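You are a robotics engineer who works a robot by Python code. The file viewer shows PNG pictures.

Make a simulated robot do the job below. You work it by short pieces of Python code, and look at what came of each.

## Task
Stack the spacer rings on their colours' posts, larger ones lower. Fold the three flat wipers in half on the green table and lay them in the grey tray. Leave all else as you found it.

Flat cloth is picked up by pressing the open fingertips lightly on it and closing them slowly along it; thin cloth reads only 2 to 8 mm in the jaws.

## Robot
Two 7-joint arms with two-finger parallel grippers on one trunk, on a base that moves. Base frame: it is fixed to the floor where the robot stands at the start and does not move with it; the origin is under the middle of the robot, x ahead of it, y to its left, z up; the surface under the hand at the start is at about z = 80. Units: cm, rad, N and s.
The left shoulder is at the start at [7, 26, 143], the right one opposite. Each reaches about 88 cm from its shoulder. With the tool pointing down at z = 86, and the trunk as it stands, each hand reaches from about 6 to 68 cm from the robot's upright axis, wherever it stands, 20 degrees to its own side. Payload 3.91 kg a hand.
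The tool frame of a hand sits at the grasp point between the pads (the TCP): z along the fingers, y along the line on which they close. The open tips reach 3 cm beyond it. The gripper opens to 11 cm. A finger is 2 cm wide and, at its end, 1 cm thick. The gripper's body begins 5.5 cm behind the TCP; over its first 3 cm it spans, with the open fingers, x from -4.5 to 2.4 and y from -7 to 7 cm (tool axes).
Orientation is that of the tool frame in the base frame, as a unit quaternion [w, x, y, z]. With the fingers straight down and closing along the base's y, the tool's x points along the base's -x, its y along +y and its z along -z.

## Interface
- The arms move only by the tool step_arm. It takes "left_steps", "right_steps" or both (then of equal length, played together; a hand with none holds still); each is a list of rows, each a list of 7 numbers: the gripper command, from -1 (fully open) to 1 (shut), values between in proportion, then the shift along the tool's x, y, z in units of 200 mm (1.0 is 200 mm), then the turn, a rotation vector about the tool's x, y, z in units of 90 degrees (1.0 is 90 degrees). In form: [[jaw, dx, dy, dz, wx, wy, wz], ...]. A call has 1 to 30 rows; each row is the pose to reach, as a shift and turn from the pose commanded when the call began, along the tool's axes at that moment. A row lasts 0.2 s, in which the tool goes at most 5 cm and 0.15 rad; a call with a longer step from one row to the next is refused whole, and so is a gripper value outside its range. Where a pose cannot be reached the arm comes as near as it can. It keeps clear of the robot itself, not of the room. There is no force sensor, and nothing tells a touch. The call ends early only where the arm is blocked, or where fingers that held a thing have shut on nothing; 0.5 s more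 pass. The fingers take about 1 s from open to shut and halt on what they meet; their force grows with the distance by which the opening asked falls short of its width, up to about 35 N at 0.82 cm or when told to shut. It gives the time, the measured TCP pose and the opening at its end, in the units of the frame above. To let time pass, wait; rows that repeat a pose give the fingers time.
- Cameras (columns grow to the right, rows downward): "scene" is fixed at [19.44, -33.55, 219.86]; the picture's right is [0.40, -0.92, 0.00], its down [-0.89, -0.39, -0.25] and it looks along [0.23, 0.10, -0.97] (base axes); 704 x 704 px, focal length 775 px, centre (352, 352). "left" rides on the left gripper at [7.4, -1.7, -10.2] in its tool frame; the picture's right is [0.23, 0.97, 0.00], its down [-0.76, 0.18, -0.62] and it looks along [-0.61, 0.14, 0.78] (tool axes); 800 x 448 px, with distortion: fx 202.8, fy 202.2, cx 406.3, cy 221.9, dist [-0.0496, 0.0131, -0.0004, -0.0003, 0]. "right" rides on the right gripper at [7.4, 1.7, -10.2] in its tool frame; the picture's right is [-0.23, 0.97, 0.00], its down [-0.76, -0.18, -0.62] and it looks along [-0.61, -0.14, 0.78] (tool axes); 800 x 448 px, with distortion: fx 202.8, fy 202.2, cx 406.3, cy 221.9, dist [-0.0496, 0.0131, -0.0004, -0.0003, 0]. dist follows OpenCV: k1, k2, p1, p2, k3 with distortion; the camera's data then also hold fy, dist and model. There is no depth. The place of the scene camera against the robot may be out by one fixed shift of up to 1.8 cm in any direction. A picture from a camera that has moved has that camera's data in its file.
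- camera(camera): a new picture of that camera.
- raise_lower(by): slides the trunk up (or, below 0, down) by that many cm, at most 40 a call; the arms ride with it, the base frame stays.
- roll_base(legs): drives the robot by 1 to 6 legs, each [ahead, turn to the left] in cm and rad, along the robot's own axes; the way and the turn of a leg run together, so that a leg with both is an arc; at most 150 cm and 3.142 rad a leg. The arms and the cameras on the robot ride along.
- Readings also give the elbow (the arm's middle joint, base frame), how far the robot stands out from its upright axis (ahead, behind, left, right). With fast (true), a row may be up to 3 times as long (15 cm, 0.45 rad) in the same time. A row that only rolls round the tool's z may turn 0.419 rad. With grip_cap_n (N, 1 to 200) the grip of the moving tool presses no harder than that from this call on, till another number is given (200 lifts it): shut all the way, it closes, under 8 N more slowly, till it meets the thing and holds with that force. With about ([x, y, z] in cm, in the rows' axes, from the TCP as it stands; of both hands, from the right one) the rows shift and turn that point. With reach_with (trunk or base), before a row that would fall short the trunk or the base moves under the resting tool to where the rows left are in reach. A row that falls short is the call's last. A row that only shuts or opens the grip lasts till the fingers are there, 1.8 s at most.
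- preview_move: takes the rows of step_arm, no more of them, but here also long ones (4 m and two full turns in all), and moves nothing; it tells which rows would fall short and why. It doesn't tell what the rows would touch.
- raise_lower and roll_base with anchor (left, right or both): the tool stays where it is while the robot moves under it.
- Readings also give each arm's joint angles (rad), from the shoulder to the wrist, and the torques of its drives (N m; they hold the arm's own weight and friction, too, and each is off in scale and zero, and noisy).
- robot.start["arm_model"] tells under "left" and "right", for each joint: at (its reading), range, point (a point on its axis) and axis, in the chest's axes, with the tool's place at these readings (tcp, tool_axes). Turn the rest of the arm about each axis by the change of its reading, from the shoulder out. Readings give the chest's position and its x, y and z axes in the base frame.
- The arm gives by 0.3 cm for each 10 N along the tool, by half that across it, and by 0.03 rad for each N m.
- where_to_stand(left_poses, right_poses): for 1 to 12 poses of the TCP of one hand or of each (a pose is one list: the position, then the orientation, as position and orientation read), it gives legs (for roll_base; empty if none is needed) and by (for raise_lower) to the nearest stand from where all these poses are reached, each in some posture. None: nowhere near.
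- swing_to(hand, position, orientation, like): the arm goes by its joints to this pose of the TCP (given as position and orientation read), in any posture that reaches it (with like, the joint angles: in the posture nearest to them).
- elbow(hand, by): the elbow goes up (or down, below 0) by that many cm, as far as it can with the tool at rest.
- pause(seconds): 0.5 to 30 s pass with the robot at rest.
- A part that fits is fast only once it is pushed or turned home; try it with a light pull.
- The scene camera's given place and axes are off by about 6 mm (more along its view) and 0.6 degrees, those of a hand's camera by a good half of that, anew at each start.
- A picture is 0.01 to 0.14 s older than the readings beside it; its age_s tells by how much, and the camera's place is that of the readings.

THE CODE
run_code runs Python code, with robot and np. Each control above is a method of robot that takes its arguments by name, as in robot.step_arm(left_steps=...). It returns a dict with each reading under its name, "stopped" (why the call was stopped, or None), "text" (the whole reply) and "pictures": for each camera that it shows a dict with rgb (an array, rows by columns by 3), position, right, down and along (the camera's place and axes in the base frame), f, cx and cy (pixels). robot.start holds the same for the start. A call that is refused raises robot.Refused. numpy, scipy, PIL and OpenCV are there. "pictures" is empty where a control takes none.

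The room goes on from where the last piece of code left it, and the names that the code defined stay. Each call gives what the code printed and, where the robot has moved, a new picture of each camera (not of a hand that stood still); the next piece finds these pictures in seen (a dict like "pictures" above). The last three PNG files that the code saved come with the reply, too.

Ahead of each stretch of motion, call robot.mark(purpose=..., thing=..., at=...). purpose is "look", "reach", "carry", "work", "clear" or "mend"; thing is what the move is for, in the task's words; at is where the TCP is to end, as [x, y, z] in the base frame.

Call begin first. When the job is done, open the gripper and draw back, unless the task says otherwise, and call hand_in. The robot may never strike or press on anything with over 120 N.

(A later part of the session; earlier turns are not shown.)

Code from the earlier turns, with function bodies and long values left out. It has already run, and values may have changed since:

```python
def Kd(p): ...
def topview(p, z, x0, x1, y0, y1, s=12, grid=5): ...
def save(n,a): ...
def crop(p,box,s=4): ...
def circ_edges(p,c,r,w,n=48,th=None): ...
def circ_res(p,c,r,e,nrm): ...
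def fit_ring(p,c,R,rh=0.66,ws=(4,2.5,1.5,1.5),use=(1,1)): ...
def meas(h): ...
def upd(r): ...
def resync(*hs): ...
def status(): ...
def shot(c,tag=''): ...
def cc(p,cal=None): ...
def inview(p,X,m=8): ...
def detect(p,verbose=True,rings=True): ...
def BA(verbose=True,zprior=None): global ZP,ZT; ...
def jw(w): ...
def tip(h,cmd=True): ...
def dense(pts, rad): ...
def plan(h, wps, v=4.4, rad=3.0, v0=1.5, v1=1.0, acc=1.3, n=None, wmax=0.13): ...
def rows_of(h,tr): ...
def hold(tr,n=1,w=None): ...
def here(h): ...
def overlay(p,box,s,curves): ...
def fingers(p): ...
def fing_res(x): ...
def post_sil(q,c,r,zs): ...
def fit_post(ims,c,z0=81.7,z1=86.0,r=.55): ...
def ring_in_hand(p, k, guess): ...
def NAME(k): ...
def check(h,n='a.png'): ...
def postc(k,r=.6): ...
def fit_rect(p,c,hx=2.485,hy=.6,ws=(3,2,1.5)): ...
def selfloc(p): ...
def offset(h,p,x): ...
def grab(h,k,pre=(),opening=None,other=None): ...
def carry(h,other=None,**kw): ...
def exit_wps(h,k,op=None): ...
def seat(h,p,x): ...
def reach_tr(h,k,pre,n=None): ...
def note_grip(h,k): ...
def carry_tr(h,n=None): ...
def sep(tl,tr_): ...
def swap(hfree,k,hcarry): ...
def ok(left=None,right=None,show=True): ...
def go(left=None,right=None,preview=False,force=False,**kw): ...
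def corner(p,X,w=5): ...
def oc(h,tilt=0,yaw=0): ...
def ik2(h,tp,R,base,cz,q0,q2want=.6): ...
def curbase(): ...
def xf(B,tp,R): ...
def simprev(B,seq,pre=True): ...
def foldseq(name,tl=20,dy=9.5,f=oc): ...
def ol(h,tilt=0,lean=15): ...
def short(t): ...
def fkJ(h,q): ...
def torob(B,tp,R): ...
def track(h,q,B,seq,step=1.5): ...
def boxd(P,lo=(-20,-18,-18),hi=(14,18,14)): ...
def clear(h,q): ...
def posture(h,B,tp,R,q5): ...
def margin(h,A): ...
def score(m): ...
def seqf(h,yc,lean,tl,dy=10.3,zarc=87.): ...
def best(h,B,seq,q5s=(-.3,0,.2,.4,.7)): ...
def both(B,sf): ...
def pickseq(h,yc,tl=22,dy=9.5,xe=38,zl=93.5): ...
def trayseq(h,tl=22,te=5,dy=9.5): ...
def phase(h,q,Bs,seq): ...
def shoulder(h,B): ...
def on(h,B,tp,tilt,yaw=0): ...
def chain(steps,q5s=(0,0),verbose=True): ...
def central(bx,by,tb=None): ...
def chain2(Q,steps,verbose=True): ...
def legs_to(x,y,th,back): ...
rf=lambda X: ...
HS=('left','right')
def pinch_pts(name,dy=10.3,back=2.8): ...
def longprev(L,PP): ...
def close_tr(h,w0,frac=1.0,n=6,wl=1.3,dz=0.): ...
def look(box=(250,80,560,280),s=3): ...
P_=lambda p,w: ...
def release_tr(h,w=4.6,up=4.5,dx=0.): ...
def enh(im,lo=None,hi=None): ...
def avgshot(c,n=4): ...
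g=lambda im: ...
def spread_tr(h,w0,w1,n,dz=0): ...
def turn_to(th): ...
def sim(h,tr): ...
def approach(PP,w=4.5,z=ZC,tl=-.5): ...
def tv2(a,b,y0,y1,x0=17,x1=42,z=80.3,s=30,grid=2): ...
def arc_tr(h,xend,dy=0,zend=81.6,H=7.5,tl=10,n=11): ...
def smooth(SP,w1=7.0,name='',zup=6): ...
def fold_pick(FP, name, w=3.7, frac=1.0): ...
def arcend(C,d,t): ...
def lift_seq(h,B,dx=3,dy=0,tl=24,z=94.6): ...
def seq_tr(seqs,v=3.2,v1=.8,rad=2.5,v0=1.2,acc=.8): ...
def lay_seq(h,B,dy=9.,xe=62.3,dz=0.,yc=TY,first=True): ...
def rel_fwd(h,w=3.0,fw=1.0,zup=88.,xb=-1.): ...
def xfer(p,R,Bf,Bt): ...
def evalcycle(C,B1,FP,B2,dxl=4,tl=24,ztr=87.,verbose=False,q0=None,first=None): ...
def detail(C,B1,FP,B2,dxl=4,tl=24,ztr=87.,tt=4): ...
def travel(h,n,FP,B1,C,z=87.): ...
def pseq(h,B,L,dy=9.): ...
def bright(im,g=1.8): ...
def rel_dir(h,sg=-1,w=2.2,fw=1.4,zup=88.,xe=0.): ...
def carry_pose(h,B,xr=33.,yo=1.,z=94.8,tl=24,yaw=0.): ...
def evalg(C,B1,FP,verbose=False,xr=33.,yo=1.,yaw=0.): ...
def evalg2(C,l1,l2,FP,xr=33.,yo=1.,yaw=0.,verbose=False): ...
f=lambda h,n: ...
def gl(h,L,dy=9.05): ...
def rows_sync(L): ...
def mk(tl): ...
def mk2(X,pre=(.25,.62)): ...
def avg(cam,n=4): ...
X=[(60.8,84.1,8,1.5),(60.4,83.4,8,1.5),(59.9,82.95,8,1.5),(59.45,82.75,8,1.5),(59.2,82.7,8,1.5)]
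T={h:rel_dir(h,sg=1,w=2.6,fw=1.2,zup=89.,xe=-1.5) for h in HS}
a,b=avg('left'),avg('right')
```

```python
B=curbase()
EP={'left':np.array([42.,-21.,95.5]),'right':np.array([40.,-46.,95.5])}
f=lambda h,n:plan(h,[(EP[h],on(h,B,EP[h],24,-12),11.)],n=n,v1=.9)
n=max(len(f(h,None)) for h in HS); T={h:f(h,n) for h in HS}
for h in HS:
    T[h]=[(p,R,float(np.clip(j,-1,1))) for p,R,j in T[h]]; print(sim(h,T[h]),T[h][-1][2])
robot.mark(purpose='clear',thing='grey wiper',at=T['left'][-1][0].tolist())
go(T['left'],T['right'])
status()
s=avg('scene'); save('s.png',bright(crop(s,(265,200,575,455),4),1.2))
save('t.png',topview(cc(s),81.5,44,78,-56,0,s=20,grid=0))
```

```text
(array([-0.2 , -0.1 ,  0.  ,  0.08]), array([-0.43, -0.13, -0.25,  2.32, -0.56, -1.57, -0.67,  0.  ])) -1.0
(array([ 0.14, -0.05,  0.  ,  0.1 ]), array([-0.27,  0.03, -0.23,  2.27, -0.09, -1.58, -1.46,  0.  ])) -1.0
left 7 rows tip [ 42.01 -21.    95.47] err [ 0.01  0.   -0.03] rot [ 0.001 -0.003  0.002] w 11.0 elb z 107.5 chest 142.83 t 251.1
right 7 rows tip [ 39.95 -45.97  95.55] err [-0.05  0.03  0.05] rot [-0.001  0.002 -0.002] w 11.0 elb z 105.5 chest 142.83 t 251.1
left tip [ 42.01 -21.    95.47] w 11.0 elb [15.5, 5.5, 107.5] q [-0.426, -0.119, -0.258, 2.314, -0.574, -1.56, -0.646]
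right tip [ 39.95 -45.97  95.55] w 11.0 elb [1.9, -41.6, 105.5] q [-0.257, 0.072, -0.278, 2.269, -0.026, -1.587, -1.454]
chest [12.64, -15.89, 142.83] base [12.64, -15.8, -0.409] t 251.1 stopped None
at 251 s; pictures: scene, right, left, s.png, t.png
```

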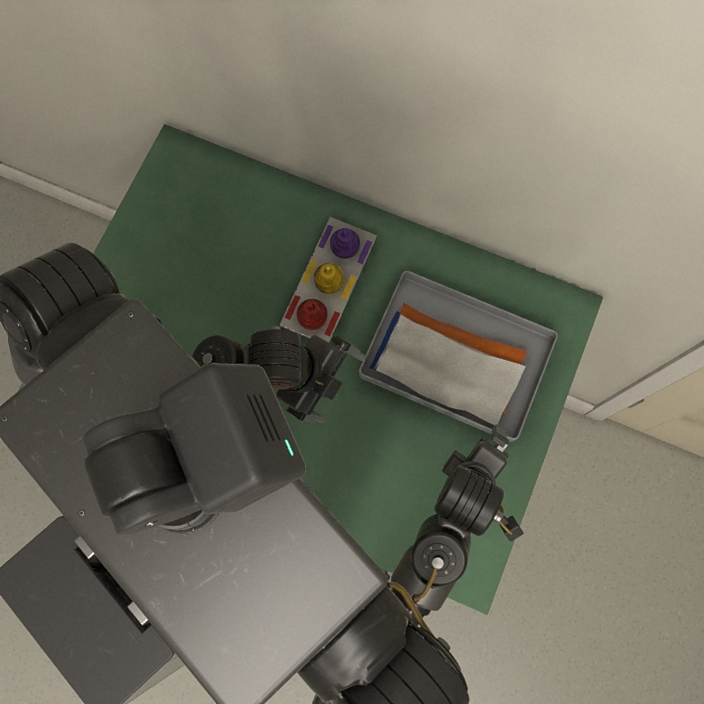

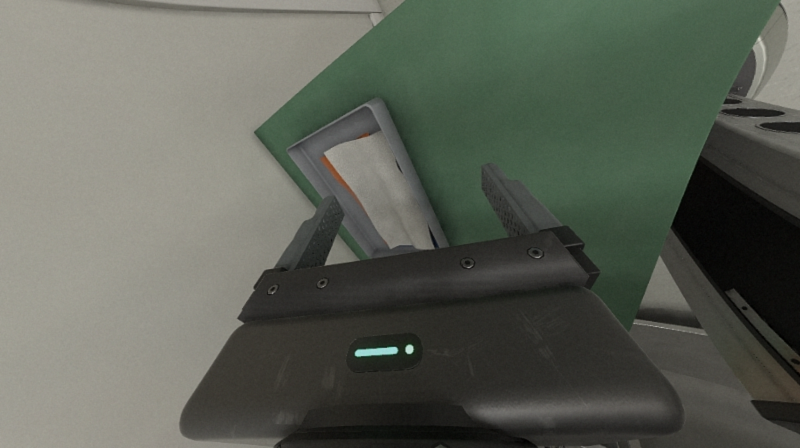

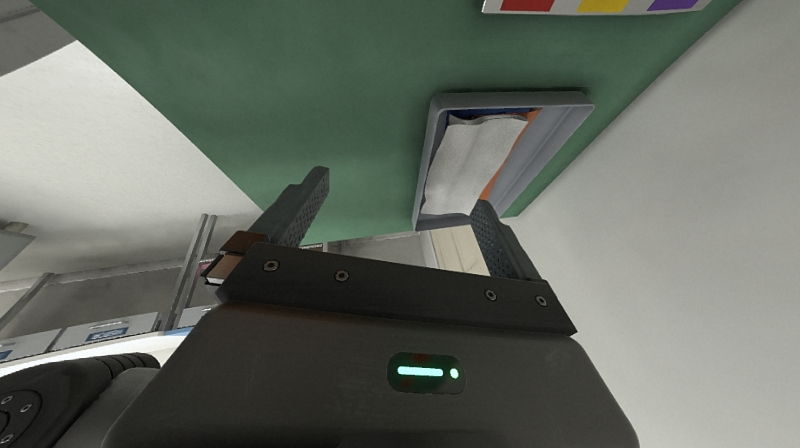

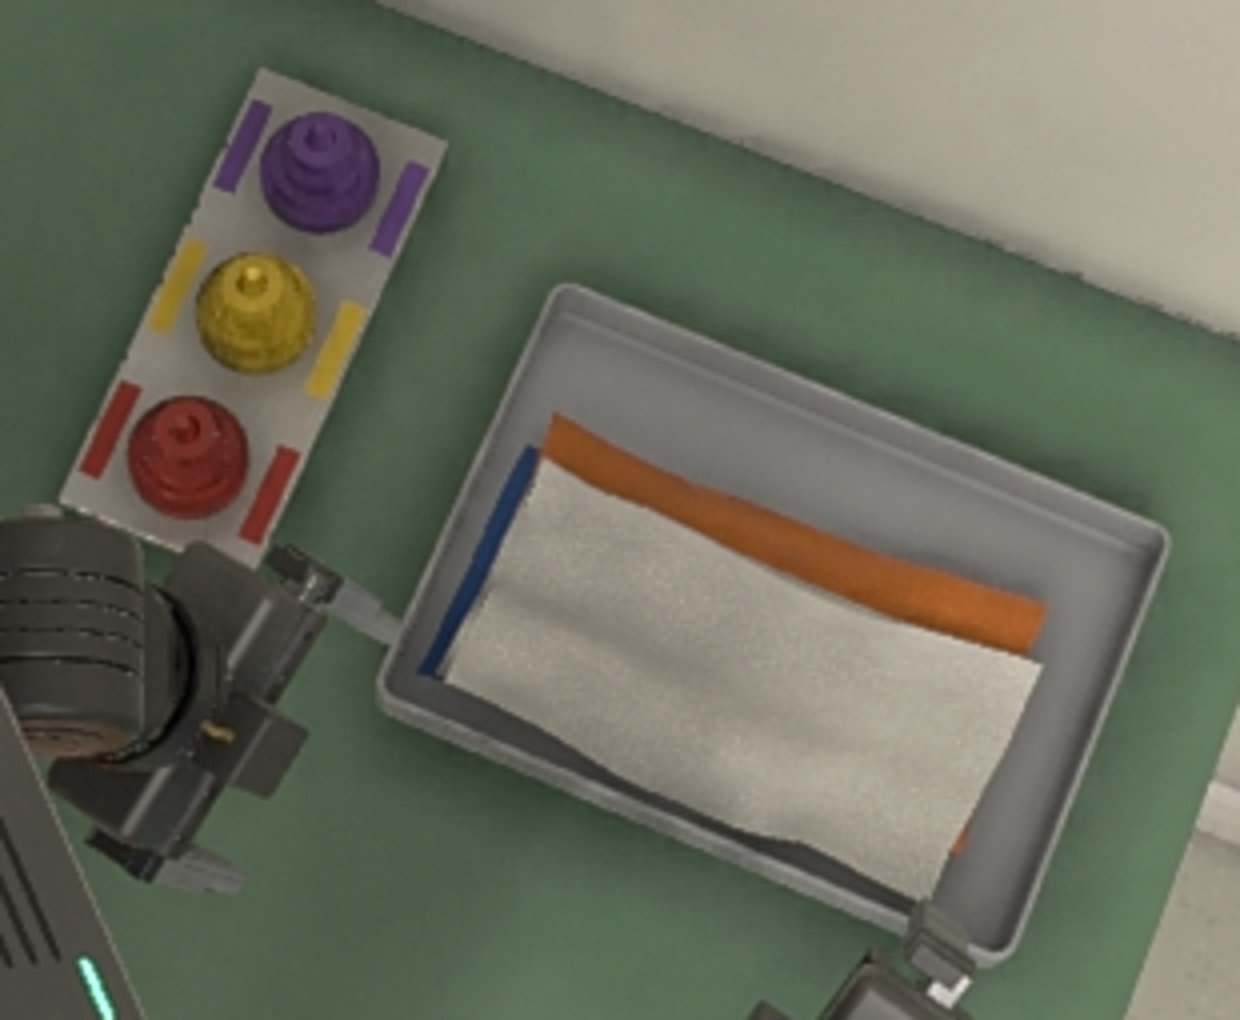

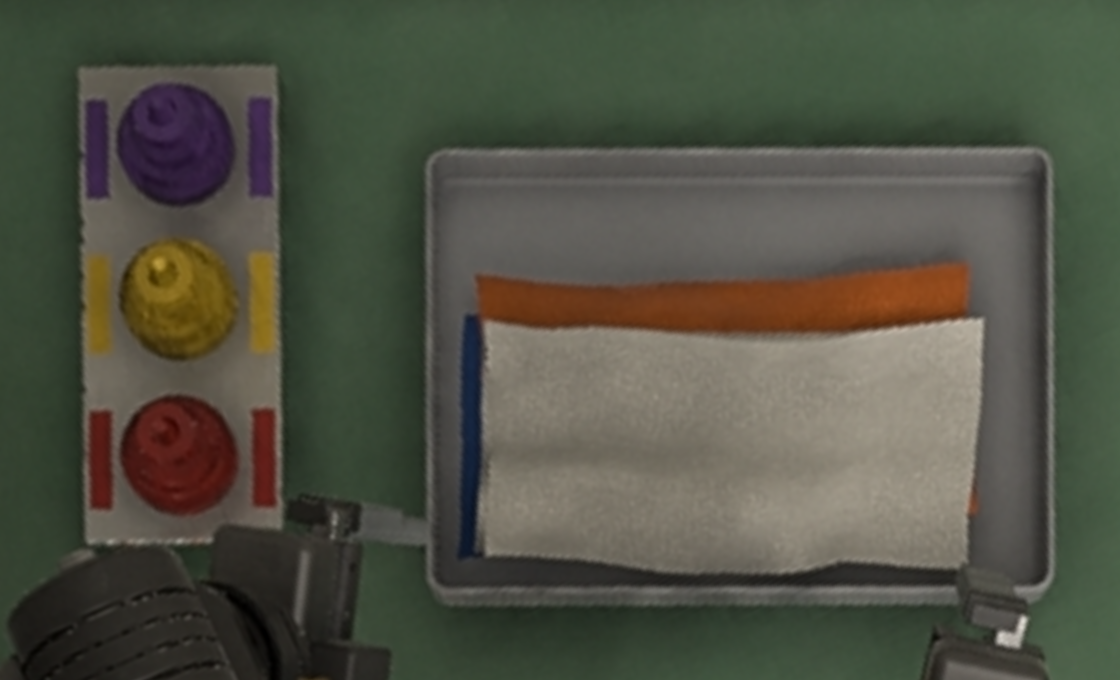

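```python
s0=robot.start['pictures']['scene']['rgb']
save('s.png',np.hstack([s0,s['rgb']]))
a,b=avg('left'),avg('right')
save('a.png',np.hstack([bright(crop(a,(400,80,610,240),4),1.2),bright(crop(b,(270,90,480,250),4),1.2)]))
```

```text
at 251 s; pictures: s.png, a.png
```

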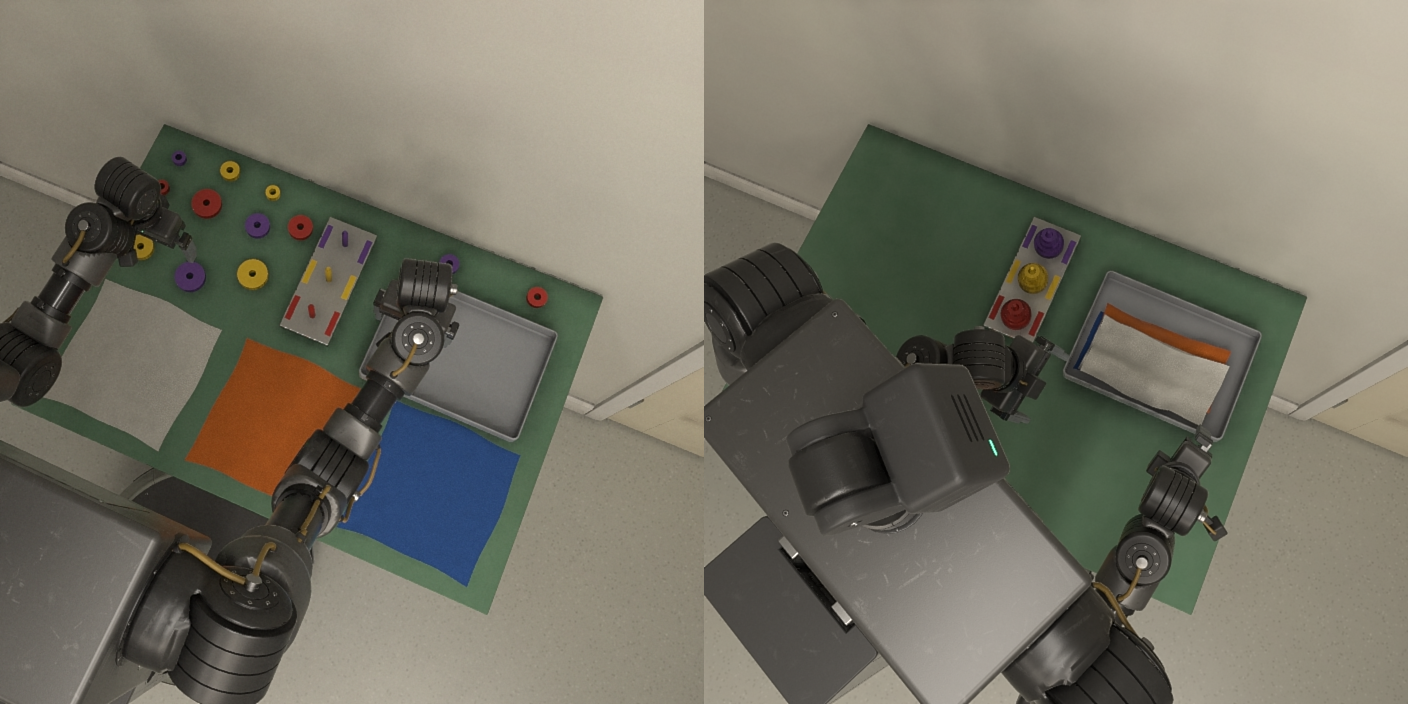

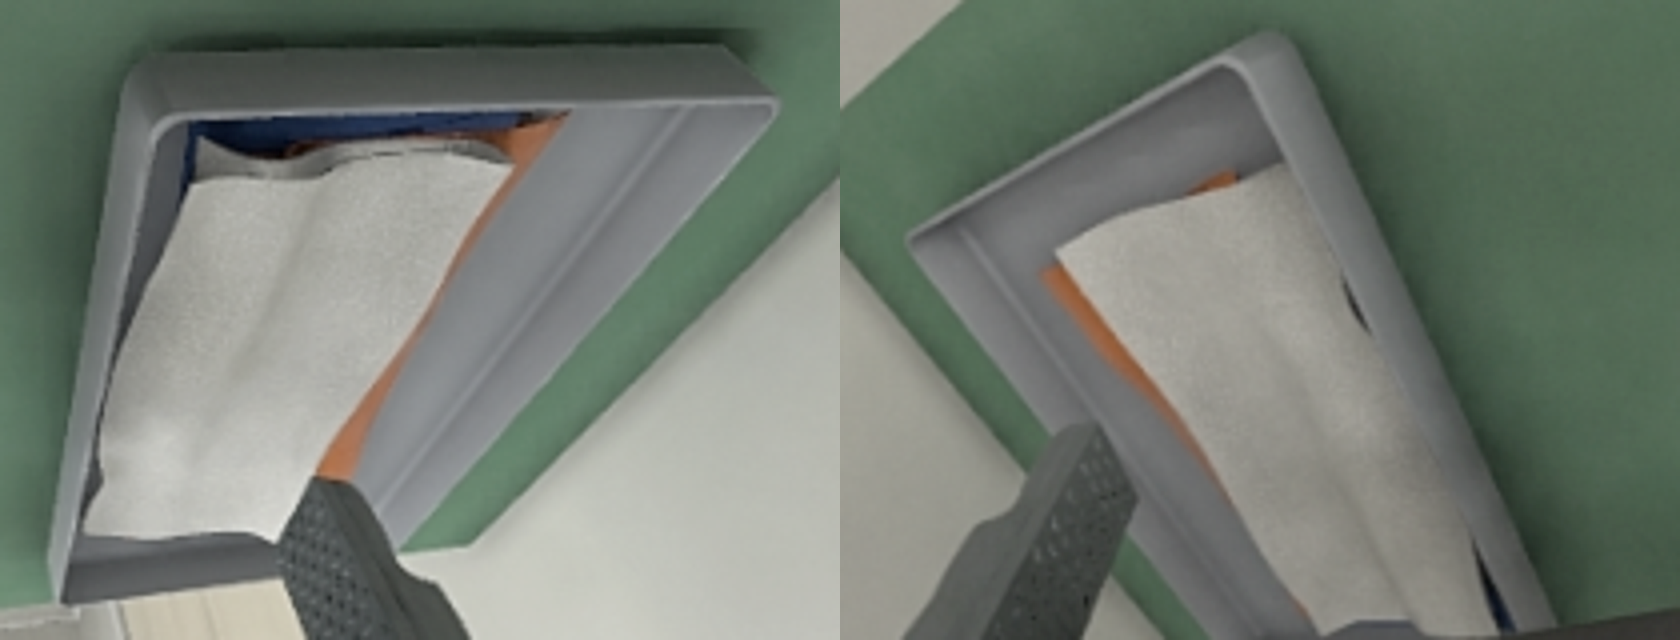

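Request:
hand_in()

```text
Handed in.
```

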